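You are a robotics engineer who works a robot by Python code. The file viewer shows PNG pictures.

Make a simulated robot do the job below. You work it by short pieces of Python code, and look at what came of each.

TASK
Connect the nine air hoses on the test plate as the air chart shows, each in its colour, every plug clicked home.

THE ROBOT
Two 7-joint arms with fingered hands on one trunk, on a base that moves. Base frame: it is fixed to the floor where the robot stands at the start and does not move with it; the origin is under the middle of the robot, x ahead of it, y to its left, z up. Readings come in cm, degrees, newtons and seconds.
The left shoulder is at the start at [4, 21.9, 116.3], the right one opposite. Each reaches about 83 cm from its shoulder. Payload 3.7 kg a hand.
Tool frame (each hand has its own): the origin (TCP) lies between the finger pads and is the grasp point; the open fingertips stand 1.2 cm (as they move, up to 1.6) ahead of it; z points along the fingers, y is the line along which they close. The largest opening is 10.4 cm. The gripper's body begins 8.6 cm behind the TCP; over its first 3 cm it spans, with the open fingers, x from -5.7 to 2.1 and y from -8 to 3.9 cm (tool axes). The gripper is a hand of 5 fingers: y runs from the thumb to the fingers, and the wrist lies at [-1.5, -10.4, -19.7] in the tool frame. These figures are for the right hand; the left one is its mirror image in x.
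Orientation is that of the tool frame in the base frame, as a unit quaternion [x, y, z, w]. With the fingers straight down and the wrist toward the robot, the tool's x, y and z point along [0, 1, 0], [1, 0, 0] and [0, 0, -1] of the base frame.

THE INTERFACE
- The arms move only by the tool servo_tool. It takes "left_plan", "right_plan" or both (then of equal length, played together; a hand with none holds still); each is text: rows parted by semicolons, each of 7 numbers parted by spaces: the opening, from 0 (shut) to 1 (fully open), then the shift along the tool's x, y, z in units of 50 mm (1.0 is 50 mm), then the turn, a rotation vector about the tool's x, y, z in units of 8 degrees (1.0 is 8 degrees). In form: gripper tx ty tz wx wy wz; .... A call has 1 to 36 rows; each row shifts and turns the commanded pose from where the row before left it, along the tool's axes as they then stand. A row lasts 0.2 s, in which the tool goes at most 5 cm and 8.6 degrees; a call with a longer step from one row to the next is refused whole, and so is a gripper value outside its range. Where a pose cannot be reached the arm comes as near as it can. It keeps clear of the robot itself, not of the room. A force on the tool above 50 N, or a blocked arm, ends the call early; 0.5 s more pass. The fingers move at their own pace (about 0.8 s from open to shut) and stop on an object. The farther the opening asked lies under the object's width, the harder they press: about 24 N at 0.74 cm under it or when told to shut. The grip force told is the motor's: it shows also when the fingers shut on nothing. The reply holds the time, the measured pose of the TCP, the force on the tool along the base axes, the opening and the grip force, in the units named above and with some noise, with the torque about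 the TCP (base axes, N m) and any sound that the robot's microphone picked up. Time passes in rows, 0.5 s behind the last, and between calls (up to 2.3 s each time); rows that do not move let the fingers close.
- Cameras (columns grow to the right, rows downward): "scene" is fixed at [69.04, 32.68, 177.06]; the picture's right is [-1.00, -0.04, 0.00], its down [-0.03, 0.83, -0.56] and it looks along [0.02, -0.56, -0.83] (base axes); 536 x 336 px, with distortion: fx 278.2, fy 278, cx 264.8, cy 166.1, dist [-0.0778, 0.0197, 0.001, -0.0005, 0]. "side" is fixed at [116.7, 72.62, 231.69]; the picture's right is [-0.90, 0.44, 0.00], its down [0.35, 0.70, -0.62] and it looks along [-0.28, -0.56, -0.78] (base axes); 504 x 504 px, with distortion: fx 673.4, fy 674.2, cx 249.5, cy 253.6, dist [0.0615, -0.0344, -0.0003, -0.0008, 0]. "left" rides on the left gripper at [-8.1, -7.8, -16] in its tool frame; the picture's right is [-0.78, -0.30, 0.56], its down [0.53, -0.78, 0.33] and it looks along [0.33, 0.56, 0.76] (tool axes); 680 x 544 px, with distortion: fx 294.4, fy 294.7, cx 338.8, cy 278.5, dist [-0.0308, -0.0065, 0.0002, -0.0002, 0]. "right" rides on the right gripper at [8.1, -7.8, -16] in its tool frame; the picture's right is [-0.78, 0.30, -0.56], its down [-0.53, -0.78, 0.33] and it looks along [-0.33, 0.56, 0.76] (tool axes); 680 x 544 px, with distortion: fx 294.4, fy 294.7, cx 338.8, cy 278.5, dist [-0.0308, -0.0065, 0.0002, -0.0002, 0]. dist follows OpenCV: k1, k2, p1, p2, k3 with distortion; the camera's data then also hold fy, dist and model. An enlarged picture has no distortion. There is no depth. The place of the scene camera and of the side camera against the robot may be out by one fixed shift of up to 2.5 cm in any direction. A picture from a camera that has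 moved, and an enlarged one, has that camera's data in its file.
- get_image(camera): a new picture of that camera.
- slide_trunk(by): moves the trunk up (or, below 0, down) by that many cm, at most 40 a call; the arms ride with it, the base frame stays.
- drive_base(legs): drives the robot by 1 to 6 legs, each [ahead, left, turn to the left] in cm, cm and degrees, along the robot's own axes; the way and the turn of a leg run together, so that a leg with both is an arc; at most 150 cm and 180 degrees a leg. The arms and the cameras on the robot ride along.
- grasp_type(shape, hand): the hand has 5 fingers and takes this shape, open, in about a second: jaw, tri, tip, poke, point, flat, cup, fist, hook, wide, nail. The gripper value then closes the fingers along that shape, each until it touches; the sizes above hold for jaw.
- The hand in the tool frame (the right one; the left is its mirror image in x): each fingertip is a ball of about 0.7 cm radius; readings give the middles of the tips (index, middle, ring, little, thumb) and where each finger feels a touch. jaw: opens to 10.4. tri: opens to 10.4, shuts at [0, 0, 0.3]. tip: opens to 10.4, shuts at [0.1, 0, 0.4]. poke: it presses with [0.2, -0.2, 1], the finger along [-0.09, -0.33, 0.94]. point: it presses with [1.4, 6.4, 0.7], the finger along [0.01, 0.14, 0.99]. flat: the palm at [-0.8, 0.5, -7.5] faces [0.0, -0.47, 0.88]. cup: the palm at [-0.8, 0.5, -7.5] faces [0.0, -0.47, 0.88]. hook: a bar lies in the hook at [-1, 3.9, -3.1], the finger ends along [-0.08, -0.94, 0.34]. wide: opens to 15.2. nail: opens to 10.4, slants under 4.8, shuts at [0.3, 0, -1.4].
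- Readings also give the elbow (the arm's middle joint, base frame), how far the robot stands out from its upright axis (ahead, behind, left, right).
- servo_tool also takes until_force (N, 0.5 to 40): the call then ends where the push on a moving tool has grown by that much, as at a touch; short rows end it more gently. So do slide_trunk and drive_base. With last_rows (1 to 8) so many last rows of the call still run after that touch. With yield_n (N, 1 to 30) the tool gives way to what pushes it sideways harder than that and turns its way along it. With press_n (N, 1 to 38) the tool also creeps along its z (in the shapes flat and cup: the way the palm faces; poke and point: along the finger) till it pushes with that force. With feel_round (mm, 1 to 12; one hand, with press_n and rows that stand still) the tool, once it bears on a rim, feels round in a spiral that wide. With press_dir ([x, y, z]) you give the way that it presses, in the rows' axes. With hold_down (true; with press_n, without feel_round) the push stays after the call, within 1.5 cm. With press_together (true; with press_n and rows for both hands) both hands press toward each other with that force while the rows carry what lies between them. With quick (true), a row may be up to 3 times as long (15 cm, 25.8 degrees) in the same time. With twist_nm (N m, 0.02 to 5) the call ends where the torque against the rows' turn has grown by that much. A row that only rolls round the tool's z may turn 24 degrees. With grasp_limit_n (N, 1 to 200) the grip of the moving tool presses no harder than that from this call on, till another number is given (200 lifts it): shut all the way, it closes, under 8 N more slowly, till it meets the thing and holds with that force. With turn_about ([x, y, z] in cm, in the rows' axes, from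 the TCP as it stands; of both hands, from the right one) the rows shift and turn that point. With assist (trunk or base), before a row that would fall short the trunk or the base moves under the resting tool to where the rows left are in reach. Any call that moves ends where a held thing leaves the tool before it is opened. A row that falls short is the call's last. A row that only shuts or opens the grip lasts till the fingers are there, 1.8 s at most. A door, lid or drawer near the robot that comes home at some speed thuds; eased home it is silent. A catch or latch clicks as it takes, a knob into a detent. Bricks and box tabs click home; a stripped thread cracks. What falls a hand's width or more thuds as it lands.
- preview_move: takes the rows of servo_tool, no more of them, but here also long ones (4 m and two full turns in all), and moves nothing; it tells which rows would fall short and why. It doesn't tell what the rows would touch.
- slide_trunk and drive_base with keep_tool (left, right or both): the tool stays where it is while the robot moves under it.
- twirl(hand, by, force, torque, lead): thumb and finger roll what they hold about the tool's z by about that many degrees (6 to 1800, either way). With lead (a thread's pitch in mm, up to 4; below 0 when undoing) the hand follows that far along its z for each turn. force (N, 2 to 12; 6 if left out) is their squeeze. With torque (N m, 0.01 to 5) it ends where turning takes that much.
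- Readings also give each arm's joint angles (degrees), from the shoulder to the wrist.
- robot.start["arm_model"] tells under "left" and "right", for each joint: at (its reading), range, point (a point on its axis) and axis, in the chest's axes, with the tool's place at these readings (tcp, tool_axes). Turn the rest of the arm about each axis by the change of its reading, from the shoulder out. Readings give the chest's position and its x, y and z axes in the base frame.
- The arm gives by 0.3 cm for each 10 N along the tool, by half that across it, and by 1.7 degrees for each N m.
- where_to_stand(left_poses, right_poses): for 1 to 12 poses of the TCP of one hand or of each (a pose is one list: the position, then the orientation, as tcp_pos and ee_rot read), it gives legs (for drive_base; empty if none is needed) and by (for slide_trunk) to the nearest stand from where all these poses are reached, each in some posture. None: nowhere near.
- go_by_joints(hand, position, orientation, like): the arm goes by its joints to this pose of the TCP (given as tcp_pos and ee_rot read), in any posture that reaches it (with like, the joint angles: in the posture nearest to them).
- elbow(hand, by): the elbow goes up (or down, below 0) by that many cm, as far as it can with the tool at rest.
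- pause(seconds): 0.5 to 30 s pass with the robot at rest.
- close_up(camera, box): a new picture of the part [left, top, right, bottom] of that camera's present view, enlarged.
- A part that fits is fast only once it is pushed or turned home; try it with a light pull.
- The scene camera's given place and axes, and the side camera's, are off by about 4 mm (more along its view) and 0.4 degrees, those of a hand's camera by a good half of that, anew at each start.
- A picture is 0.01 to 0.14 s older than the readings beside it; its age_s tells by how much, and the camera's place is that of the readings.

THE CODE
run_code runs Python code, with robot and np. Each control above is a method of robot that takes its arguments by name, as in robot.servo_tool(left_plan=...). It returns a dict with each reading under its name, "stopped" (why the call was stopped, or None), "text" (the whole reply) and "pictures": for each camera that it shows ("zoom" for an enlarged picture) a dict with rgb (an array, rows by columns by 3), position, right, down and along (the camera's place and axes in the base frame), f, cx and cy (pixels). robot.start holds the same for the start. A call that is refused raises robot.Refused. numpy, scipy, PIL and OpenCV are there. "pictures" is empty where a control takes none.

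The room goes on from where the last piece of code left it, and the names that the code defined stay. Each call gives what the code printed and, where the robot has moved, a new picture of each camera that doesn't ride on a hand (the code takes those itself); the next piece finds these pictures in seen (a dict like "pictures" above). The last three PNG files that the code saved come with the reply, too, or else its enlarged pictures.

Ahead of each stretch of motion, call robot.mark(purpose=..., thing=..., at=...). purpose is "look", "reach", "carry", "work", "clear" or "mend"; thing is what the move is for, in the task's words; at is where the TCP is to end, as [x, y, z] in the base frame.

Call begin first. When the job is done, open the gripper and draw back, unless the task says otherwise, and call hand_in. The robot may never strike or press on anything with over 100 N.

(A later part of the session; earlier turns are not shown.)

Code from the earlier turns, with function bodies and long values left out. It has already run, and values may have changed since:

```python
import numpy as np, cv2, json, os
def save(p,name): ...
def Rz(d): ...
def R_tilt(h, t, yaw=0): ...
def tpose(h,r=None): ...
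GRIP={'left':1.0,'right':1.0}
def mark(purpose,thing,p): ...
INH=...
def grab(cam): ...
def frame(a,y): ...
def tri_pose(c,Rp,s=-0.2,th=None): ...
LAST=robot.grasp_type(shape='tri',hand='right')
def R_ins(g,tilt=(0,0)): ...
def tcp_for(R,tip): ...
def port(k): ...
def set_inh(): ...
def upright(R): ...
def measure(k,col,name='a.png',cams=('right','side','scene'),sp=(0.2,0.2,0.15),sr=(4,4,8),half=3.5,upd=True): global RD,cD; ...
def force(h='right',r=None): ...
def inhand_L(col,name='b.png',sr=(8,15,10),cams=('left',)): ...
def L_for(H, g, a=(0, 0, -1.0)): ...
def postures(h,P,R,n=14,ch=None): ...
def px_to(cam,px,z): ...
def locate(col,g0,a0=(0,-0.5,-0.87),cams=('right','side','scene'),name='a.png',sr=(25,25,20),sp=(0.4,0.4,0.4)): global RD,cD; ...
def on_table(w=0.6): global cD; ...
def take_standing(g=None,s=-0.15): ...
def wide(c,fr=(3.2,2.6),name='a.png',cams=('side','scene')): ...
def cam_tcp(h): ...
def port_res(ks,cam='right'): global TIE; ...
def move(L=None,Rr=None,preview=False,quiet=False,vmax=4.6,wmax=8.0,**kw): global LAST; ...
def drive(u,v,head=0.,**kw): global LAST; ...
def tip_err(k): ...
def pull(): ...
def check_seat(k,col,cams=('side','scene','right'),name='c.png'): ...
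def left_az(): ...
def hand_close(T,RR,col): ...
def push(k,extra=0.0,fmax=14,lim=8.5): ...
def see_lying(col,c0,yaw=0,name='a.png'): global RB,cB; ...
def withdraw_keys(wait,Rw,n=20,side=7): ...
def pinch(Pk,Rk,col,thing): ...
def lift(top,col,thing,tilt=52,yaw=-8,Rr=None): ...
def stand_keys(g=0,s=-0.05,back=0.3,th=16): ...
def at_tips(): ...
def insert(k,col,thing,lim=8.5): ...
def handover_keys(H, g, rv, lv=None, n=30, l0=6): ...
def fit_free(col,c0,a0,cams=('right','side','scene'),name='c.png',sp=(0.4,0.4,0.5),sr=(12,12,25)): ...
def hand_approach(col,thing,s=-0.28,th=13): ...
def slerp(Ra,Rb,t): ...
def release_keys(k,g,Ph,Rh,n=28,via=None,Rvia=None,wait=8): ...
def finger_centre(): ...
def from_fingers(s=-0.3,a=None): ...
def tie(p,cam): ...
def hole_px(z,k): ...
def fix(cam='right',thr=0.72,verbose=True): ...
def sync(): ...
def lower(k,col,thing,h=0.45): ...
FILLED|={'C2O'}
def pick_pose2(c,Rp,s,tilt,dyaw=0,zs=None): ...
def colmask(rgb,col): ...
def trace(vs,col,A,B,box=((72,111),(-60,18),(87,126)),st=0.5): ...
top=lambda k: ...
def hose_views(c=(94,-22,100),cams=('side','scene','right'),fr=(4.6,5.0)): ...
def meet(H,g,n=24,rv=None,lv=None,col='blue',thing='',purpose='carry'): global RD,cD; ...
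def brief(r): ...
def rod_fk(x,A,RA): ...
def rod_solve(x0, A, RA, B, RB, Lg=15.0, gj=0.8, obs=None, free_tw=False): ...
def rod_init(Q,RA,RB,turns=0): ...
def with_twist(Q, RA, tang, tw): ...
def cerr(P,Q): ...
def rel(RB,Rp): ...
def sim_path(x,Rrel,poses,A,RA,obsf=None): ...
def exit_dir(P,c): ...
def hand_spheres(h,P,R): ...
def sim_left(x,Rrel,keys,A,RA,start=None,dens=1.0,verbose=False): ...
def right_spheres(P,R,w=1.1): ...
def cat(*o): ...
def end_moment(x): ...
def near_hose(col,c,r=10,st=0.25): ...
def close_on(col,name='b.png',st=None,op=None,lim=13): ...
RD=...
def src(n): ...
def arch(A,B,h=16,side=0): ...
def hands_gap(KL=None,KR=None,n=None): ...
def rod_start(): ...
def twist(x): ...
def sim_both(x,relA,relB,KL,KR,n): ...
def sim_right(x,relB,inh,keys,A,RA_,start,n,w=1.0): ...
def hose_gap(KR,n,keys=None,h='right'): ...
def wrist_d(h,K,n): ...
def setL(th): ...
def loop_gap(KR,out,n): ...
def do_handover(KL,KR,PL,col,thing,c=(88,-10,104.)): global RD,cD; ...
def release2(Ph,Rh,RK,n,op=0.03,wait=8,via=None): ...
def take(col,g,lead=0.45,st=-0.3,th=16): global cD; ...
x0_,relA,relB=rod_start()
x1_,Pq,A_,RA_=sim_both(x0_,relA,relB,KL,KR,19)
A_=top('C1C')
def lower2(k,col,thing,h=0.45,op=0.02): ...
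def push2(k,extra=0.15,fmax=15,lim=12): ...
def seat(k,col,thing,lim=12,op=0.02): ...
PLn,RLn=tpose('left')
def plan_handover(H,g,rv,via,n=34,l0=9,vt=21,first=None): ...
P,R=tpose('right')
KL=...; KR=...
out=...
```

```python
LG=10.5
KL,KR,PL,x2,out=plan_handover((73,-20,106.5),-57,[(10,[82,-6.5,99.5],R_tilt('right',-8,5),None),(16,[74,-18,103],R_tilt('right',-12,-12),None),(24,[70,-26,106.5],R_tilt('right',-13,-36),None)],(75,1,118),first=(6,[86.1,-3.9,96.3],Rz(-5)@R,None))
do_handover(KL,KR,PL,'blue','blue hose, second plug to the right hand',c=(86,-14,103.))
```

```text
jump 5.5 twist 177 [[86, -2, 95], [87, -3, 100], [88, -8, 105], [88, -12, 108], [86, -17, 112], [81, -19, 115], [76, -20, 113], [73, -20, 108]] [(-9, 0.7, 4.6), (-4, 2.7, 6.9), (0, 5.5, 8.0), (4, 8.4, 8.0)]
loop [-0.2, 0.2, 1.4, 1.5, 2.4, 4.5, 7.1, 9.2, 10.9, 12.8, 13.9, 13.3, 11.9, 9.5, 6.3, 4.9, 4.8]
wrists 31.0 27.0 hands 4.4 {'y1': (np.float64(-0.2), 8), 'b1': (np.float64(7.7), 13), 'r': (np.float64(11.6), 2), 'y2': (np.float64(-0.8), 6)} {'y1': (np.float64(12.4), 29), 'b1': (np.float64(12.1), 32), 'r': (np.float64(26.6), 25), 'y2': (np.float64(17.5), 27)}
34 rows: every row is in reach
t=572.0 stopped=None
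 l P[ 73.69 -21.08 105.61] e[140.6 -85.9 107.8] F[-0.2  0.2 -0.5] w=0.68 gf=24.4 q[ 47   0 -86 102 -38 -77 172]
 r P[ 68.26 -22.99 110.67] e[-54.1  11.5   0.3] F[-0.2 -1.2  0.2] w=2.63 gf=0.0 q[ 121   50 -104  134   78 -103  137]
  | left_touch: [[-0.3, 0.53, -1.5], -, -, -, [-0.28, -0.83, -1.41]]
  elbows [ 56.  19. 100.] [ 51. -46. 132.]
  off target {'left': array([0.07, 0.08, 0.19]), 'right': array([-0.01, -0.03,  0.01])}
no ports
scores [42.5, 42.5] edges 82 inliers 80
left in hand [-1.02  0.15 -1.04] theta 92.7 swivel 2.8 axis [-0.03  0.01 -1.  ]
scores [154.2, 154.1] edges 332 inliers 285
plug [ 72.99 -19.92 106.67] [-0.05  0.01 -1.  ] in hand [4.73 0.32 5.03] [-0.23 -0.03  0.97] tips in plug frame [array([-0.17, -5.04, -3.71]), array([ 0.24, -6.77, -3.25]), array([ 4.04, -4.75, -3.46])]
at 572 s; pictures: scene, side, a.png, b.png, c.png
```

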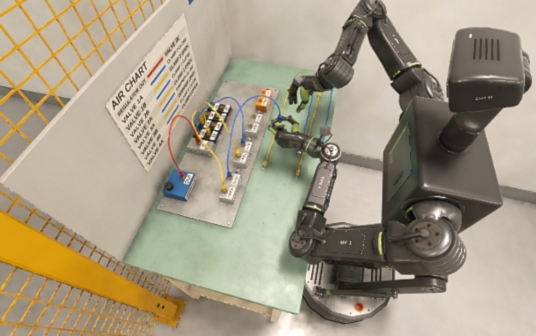

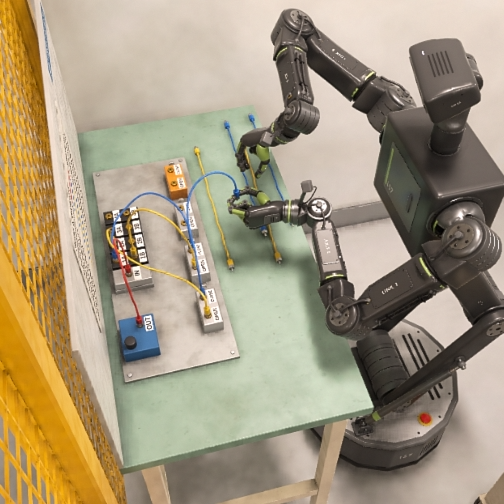

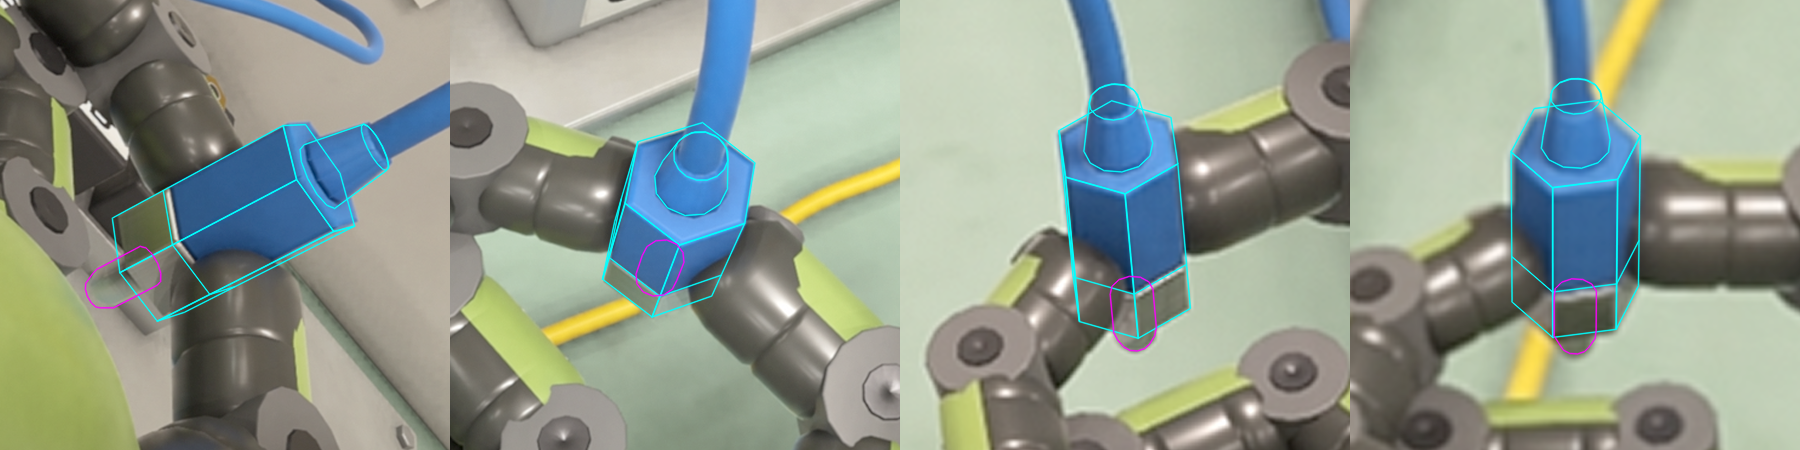

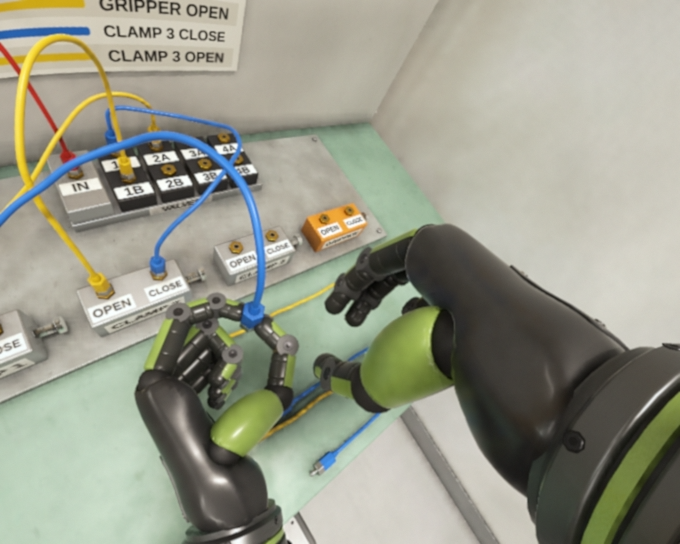

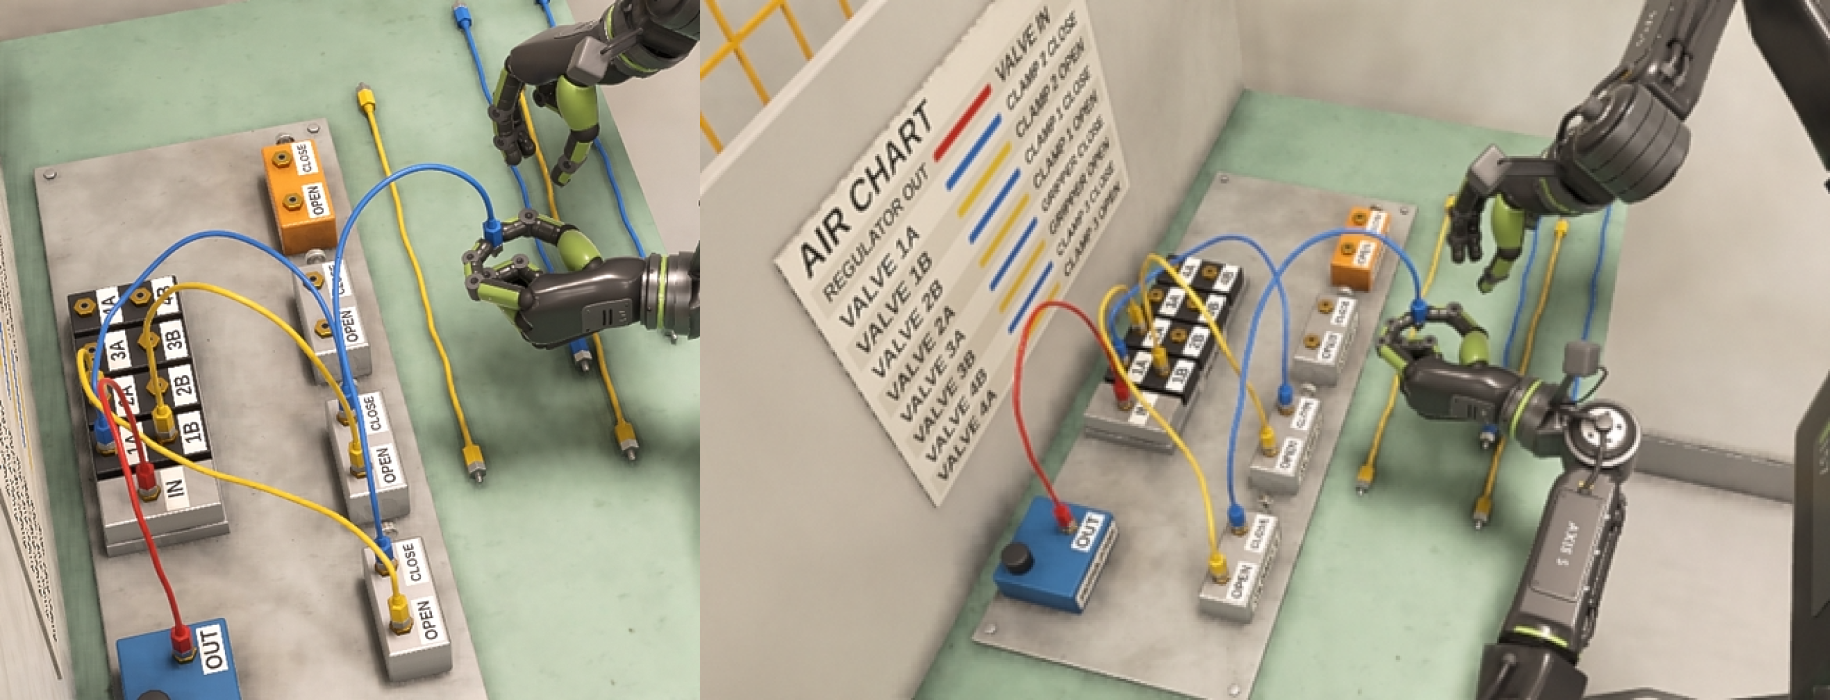

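```python
GO_=0.04
q,s=hand_approach('blue','blue hose plug for valve 2B')
if abs(q[0])<0.55 and abs(q[1]-0.15)<0.5:
    close_on('blue',name='b.png',st=-0.3,lim=11); set_inh(); save(grab('right'),'c.png')
```

```text
g -61.908632178956495 gap [0.26 1.   0.82 0.06 0.46 0.5 ]
scores [58.2, 57.5] edges 183 inliers 159
plug [ 72.99 -20.08 106.54] [-0.08  0.01 -1.  ] in hand [-0.13  0.06  0.84] [-0.25 -0.02  0.97] tips in plug frame [array([-1.85,  0.14, -0.7 ]), array([-1.15, -1.55, -0.34]), array([ 1.89,  0.93, -0.46])]
at tips [-0.    0.07] s -0.50 axis [-0.25 -0.02  0.97]
at tips [-0.    0.07] s -0.50 axis [-0.25 -0.02  0.97]
t=577.2 stopped=None
 l P[ 73.71 -21.09 105.5 ] e[141.2 -85.9 108.3] F[-0.5 -0.5  0.2] w=0.73 gf=24.2 q[ 47   0 -86 102 -38 -76 172]
 r P[ 72.79 -19.97 107.3 ] e[-62.   10.9   1.7] F[ 0.5  0.5 -0.1] w=1.12 gf=10.2 q[ 117   38 -110  122   77  -99  145]
  | left_touch: [[-0.3, 0.66, -1.58], -, -, -, [-0.42, -0.89, -1.39]]
  | right_touch: [[0.68, 0.58, 0.3], [-1.03, 0.75, 0.59], -, -, [0.11, -0.62, 0.33]]
  elbows [ 56.  19. 100.] [ 56. -41. 133.]
  off target {'right': array([-0.1 ,  0.04,  0.07])}
scores [54.0, 53.9] edges 154 inliers 133
plug [ 72.98 -20.04 106.63] [-0.06  0.1  -0.99] in hand [-0.04  0.19  0.66] [-0.19 -0.08  0.98] tips in plug frame [array([-1.23,  0.42, -0.59]), array([-0.53, -1.22, -0.17]), array([ 1.3 ,  0.48, -0.35])]
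at tips [0.02 0.21] s -0.31 axis [-0.19 -0.08  0.98]
[ 0.94  1.17  0.34 -0.89  1.2   0.41 -0.07 -1.16  0.19]
at 577 s; pictures: scene, side, a.png, b.png, c.png
```

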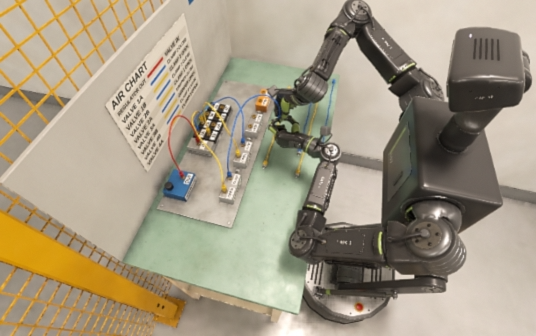

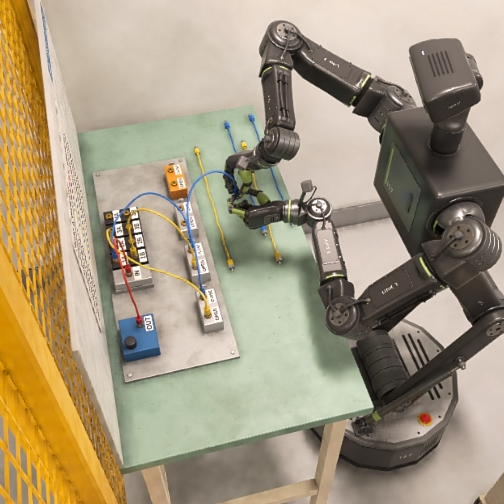

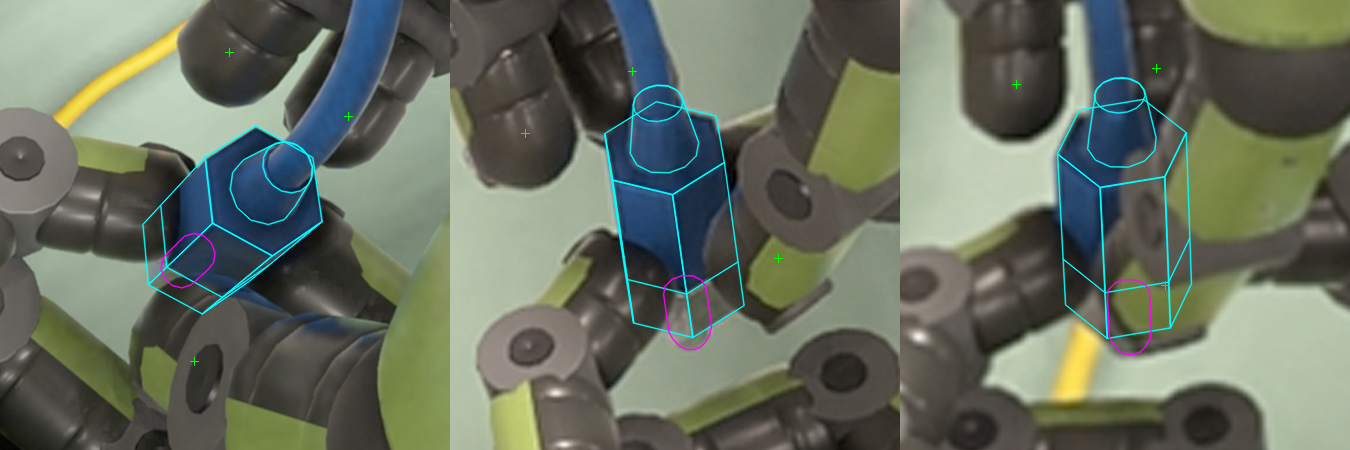

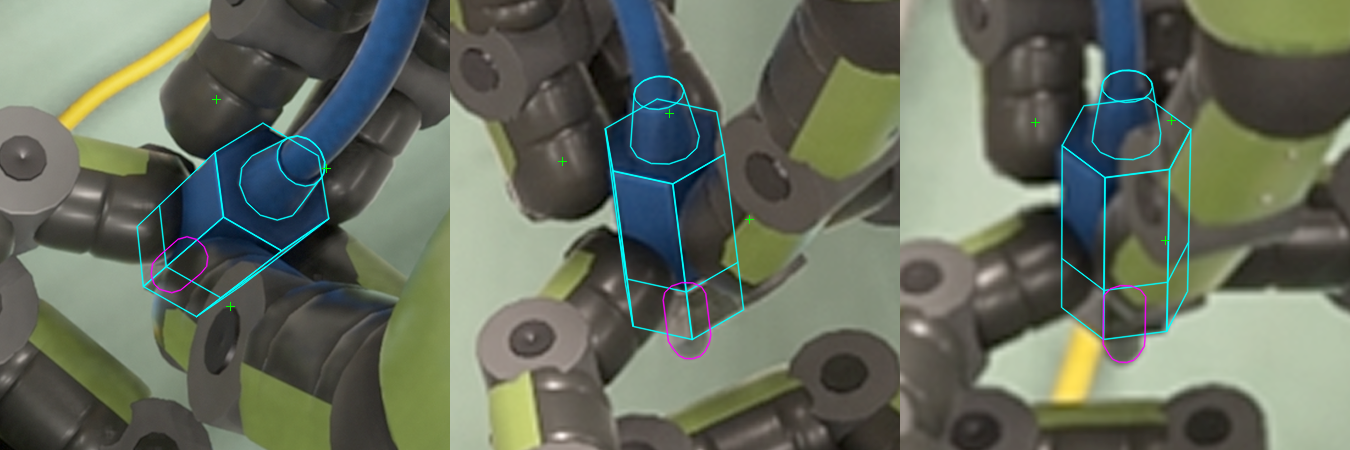

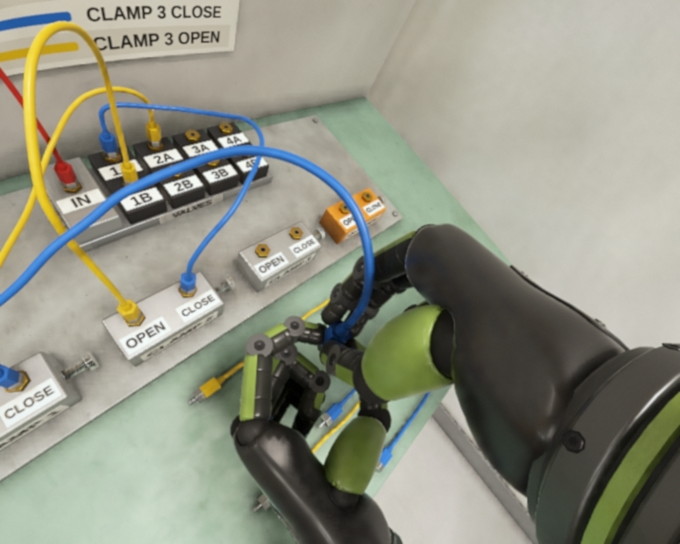

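```python
RK=[(15,[81,-23,112],R_ins(-42,(0.1,-0.1)),None),(22,[93,-25,112],R_ins(-18,(0.12,-0.3)),None),(28,[99.5,-30,106],R_ins(-2,(0.05,-0.25)),None),(34,[101,-32.3,98.5],R_ins(3,(0,-0.08)),None)]
KL,KR=release2([66,3,101],R_tilt('left',0,0),RK,34,op=0.04,via=[69,-4,104])
print(hands_gap(KL,KR).min(),hose_gap(KR,34),wrist_d('left',KL,34)[::3],wrist_d('right',KR,34)[::3])
if move(L=KL,Rr=KR,preview=True):
    mark('carry','blue hose plug for valve 2B',port('2B')+[0,0,5])
    move(L=KL,Rr=KR,grasp_limit_n=10); fix(thr=0.6)
    measure('2B','blue',name='a.png',sr=(8,8,10)); save(grab('right'),'b.png'); wide([97,-18,102.],fr=(5.6,4.4),name='c.png')
```

```text
3.2 {'y1': (np.float64(7.3), 23), 'b1': (np.float64(1.0), 32), 'r': (np.float64(15.2), 24), 'y2': (np.float64(7.8), 34)} [40. 40. 39. 34. 29. 27. 27. 27. 28. 28. 29. 29.] [34. 34. 34. 34. 35. 37. 41. 46. 50. 55. 57. 59.]
34 rows: every row is in reach
t=585.3 stopped=None
 l P[ 65.91   2.92 100.89] e[-0.  -0.4 -0.2] F[ 1.1 -0.5  0.1] w=2.56 gf=0.0 q[  84   27  -86  133   50 -103  101]
 r P[100.97 -32.36  98.61] e[ 3.3  6.6 -4.7] F[-0.2  1.3 -0.8] w=0.76 gf=10.7 q[  90   33 -102   42  101  -40    6]
  | right_touch: [[0.73, 0.7, 0.33], [-0.62, 0.54, 0.41], -, -, [0.07, -0.59, 0.28]]
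  elbows [ 61.  33. 118.] [ 60. -39. 121.]
  off target {'left': array([-0.09, -0.08, -0.11]), 'right': array([-0.03, -0.06,  0.11])}
fix right [ 0.    0.07 -0.03] raw-cam [-0.02  0.01  0.04] {'2B': (0.87, 0.01), '3B': (0.86, 0.0), '4B': (0.8, 0.02)}
scores [66.1, 65.9] edges 167 inliers 138
axis [ 0.05 -0.07 -1.  ] in hand [0.07 0.18 0.69] [-0.18 -0.03  0.98] tip-port [ 0.31 -8.31  3.64]
at 585 s; pictures: scene, side, a.png, b.png, c.png
```

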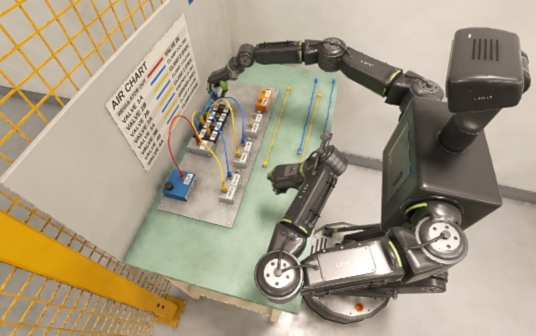

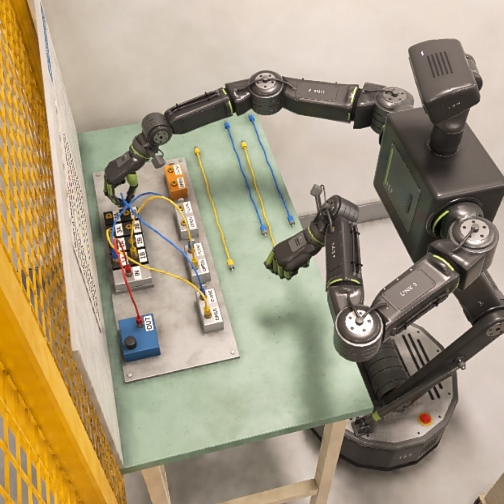

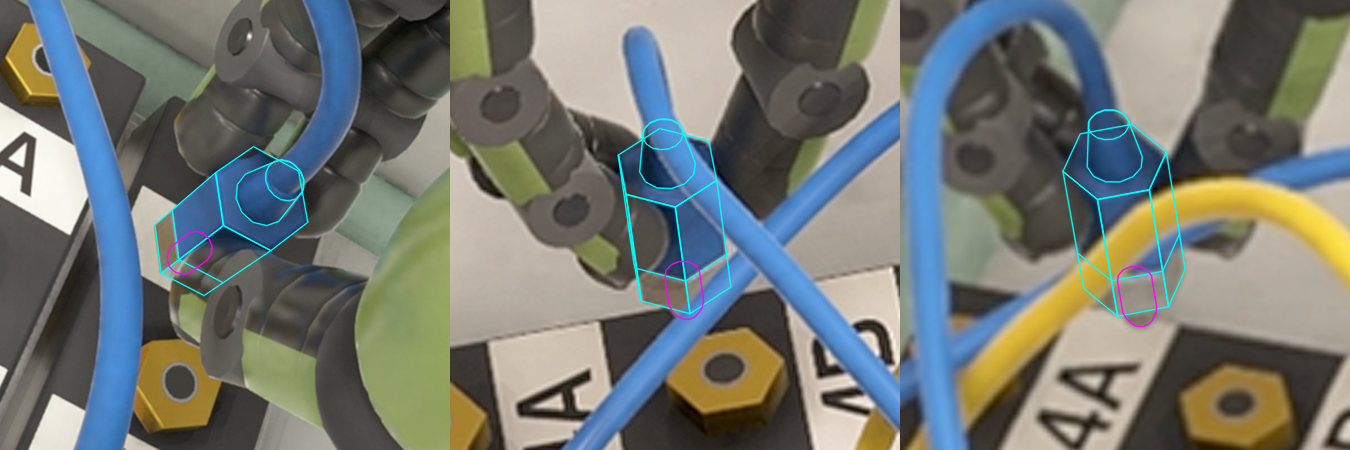

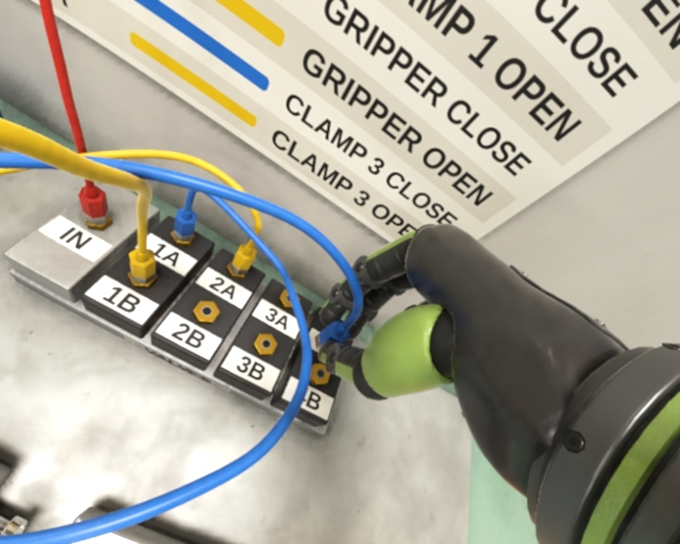

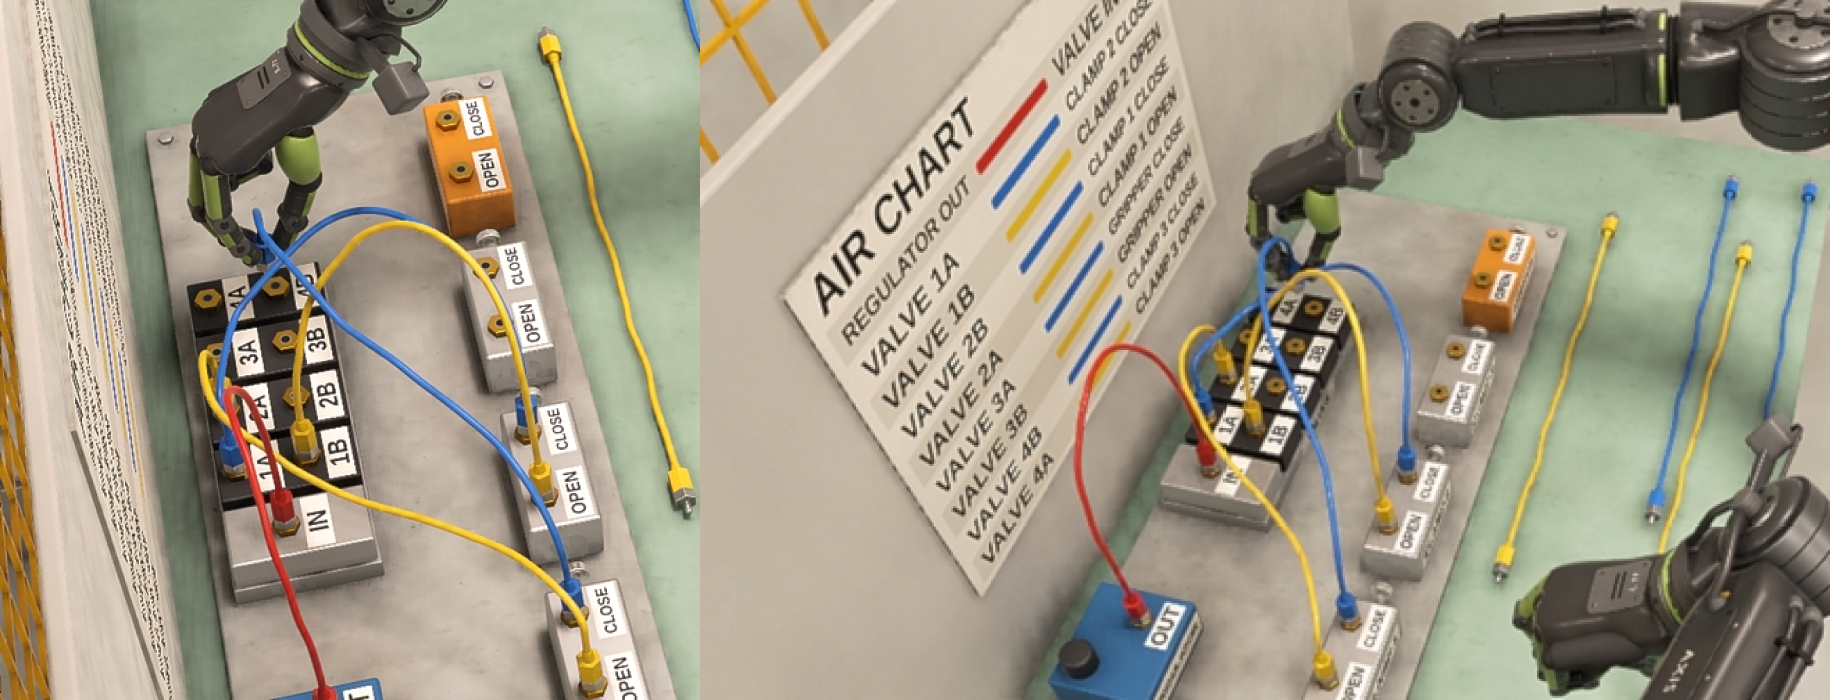

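```python
Ri=R_ins(4); Tp=tcp_for(Ri,port('2B')+[0,0,1.4])
K=[(5,[101,-30.8,Tp[2]+0.3],R_ins(4,(0,-0.03)),None),(15,Tp,Ri,None)]
if move(Rr=K,preview=True):
    move(Rr=K,until_force=5); fix(thr=0.6)
    measure('2B','blue',name='a.png',sr=(6,6,10)); save(grab('right'),'b.png'); wide([97,-20,99.],fr=(7.5,6),name='c.png')
```

```text
15 rows: every row is in reach
t=590.3 stopped=None
 l P[ 65.92   2.93 100.88] e[-0.  -0.4 -0.2] F[-0.6 -0.1 -0.2] w=2.56 gf=0.0 q[  84   27  -87  133   49 -103  101]
 r P[100.81 -24.28  96.24] e[ 4.4 10.6 -1.9] F[ 0.  -0.7  0. ] w=0.73 gf=7.0 q[  88   26 -102   42  101  -39   13]
  | right_touch: [[0.73, 0.75, 0.3], [-0.55, 0.5, 0.38], -, -, [0.15, -0.57, 0.42]]
  elbows [ 61.  33. 119.] [ 61. -35. 120.]
  off target {'right': array([-0.01, -0.07, -0.1 ])}
fix right [ 0.07 -0.02  0.01] raw-cam [-0.02  0.    0.04] {'2B': (0.67, 0.01), '4B': (0.89, 0.02)}
scores [85.6, 85.3] edges 165 inliers 135
axis [-0.05  0.   -1.  ] in hand [0.08 0.18 0.65] [-0.18 -0.08  0.98] tip-port [-0.06 -0.08  1.35]
at 590 s; pictures: scene, side, a.png, b.png, c.png
```

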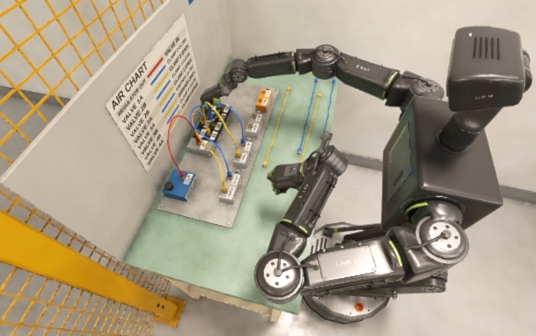

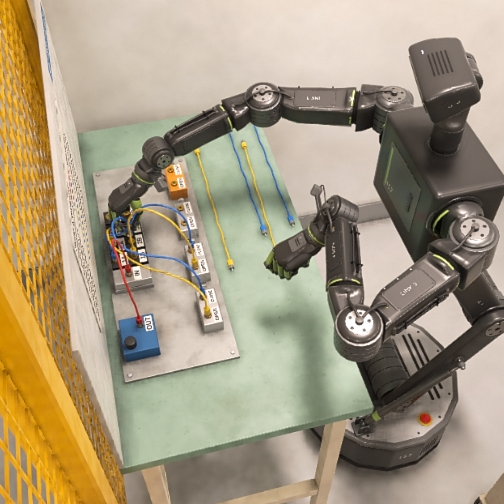

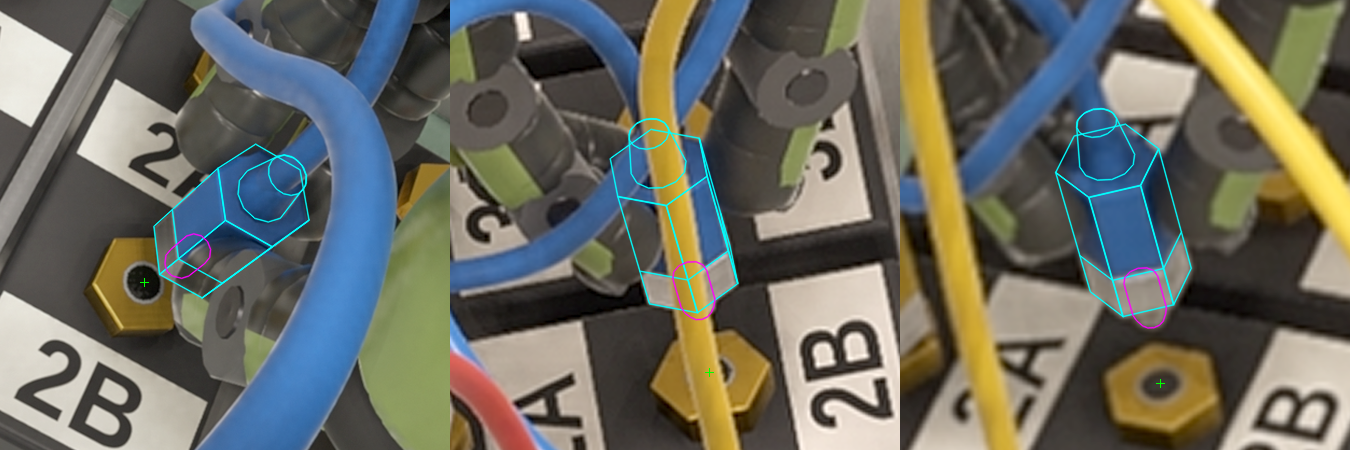

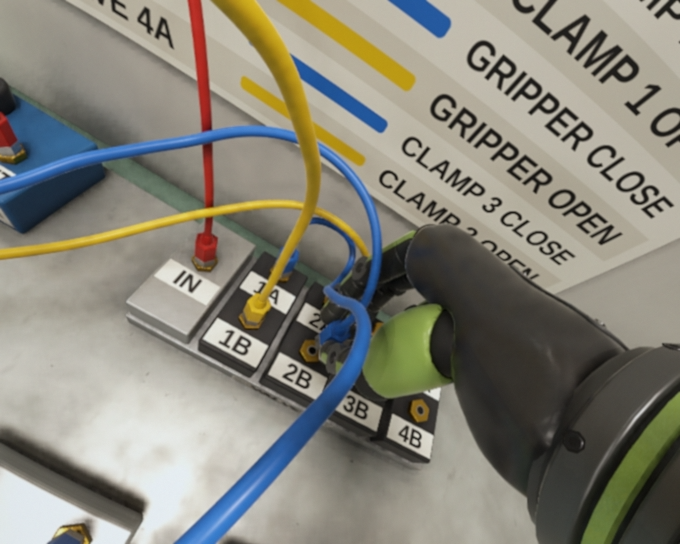

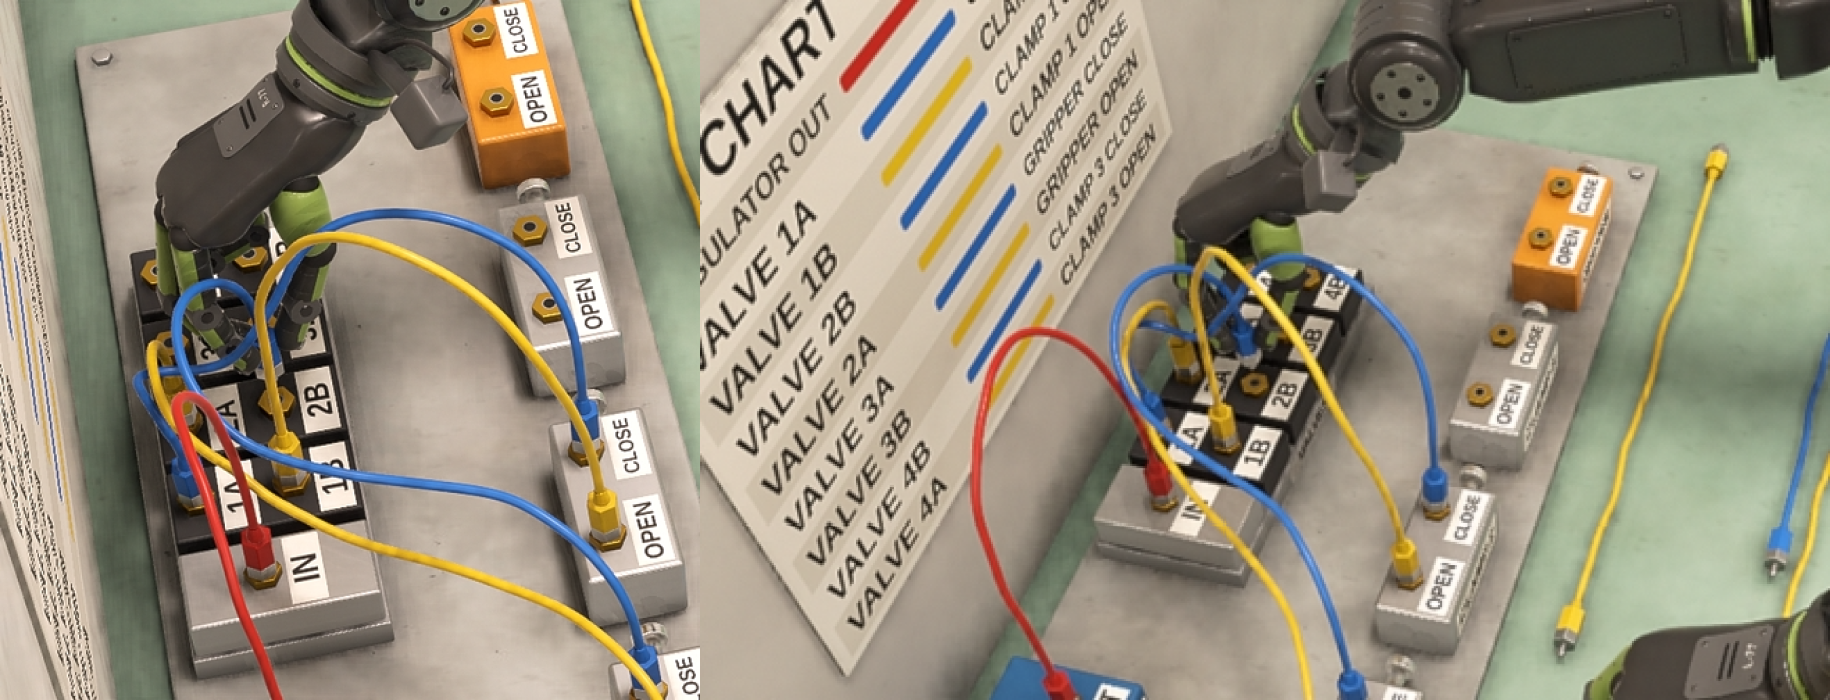

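```python
seat('2B','blue','blue hose plug into valve 2B',op=0.04)
```

```text
fix right [0.13 0.02 0.04] raw-cam [ 0.02 -0.04  0.08] {'4B': (0.9, 0.03)}
scores [94.9, 94.8] edges 219 inliers 184
axis [ 0.01  0.   -1.  ] in hand [0.1  0.12 0.59] [-0.17 -0.07  0.98] tip-port [-0.1  -0.06  0.49]
grip 0.78 6.5 [ 0.95  1.08  0.47 -0.95  1.02  0.4  -0.07 -1.29  0.32]
err [-0.1  -0.06  0.49] [ 0.32 -0.54 -0.1 ]
t=595.2 stopped=stopped in row 12 (right hand): the force on the tool changed by as much as was asked; the commanded pose now lies on the row's line, as far along as the tool got
 l P[ 65.91   2.89 100.88] e[ 0.1 -0.4 -0.2] F[ 0.1  0.8 -0.9] w=2.56 gf=0.1 q[  84   27  -87  133   50 -102  100]
 r P[100.81 -24.04  94.06] e[ 5.  10.6 -5.1] F[-0.  -1.2 -1.9] w=0.55 gf=12.4 q[  86   28 -103   46   96  -33   17]
  | right_touch: [[0.74, 0.67, 0.41], [-0.67, 0.59, 0.58], -, -, [0.1, -0.63, 0.38]]
  | heard: snap
  | stopped in row 12 (right hand): the force on the tool changed by as much as was asked; the commanded pose now lies on the row's line, as far along as the tool got
  elbows [ 61.  33. 119.] [ 61. -36. 119.]
  off target {'right': array([0.09, 0.18, 1.17])}
[ 0.78  1.05  0.46 -0.84  0.9   0.4  -0.14 -1.02  0.38]
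snap True
pull [-0.94 -1.18 -4.35] moved [ 0.04 -0.04  0.05] w 0.5 []
scores [73.4, 73.3] edges 167 inliers 139
axis [-0.03 -0.04 -1.  ] in hand [0.04 0.18 0.75] [-0.21 -0.11  0.97] tip-port [-0.02  0.   -0.88]
at 596 s; pictures: scene, side, a.png, b.png, c.png
```

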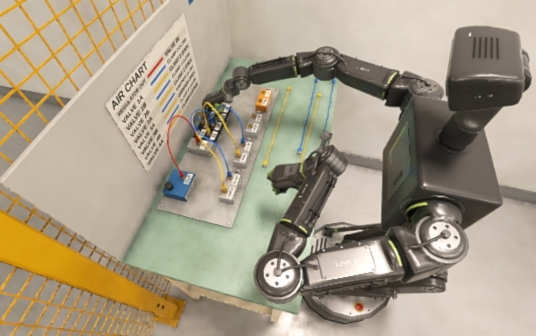

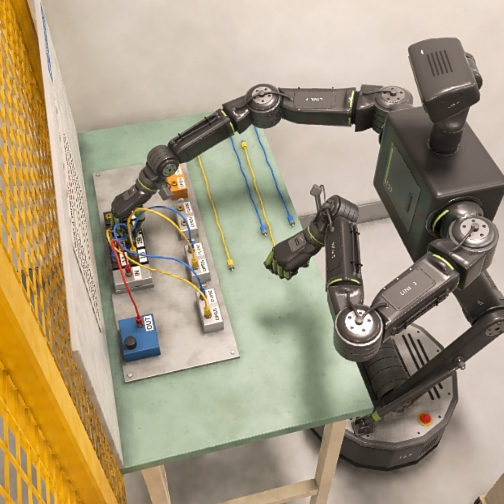

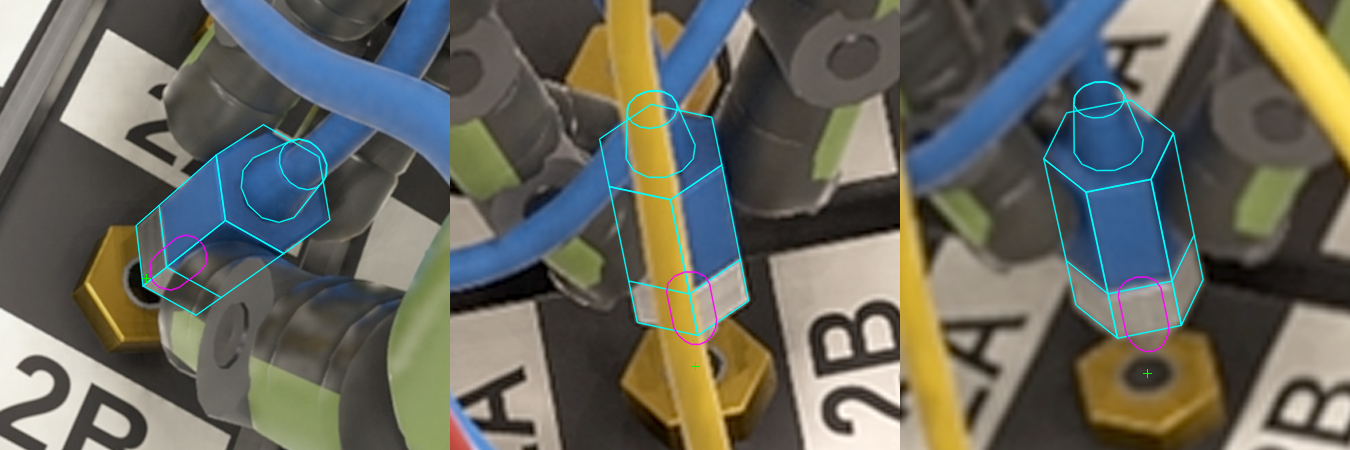

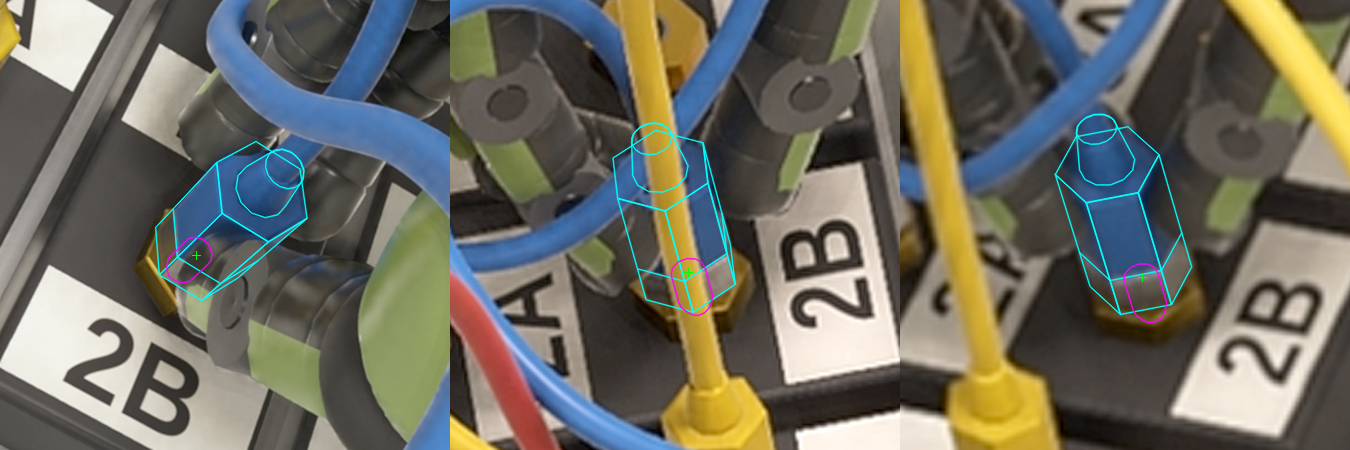

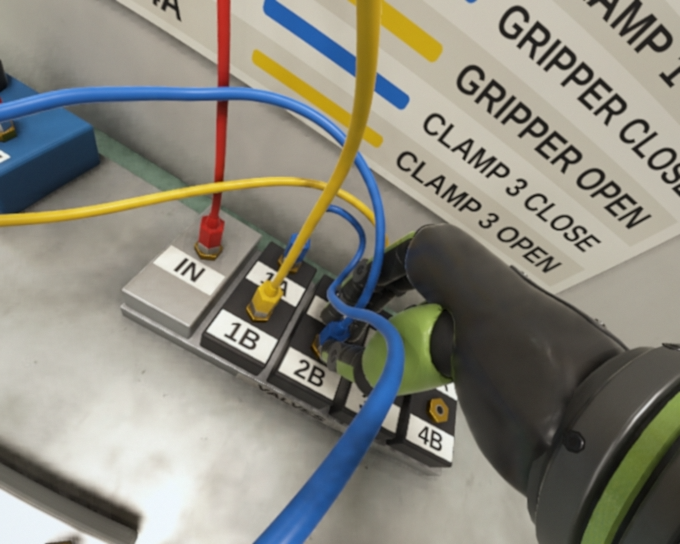

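```python
P,R=tpose('right'); Rw=R_tilt('right',0,0)
mark('clear','blue hose plug in valve 2B',[72,-24,103])
r=move(Rr=[(2,P+[0,0,-0.2],R,0.22),(4,P+[0,0,-0.2],R,0.22),(8,P+[0,-1.8,1.6],R,None),(15,P+[-0.3,-6,5],R,None)],until_force=4)
wide([97,-20,99.],fr=(7.5,6),name='a.png'); save(grab('right'),'b.png'); check_seat('2B','blue',name='c.png');
```

```text
t=600.8 stopped=None
 l P[ 65.89   2.88 100.88] e[ 0.  -0.4 -0.2] F[-0.  -0.3 -0.3] w=2.56 gf=0.0 q[  84   27  -87  133   50 -102  100]
 r P[100.62 -30.15  99.5 ] e[ 5.  10.1 -4.8] F[0.2 0.1 0. ] w=2.33 gf=0.1 q[ 89  34 -97  44 100 -42   7]
  elbows [ 61.  33. 119.] [ 60. -39. 121.]
  off target {'right': array([ 0.07, -0.07,  0.39])}
scores [101.7, 101.5] edges 234 inliers 196
2B tip-port [ 0.02 -0.07 -0.93]
at 601 s; pictures: scene, side, a.png, b.png, c.png
```

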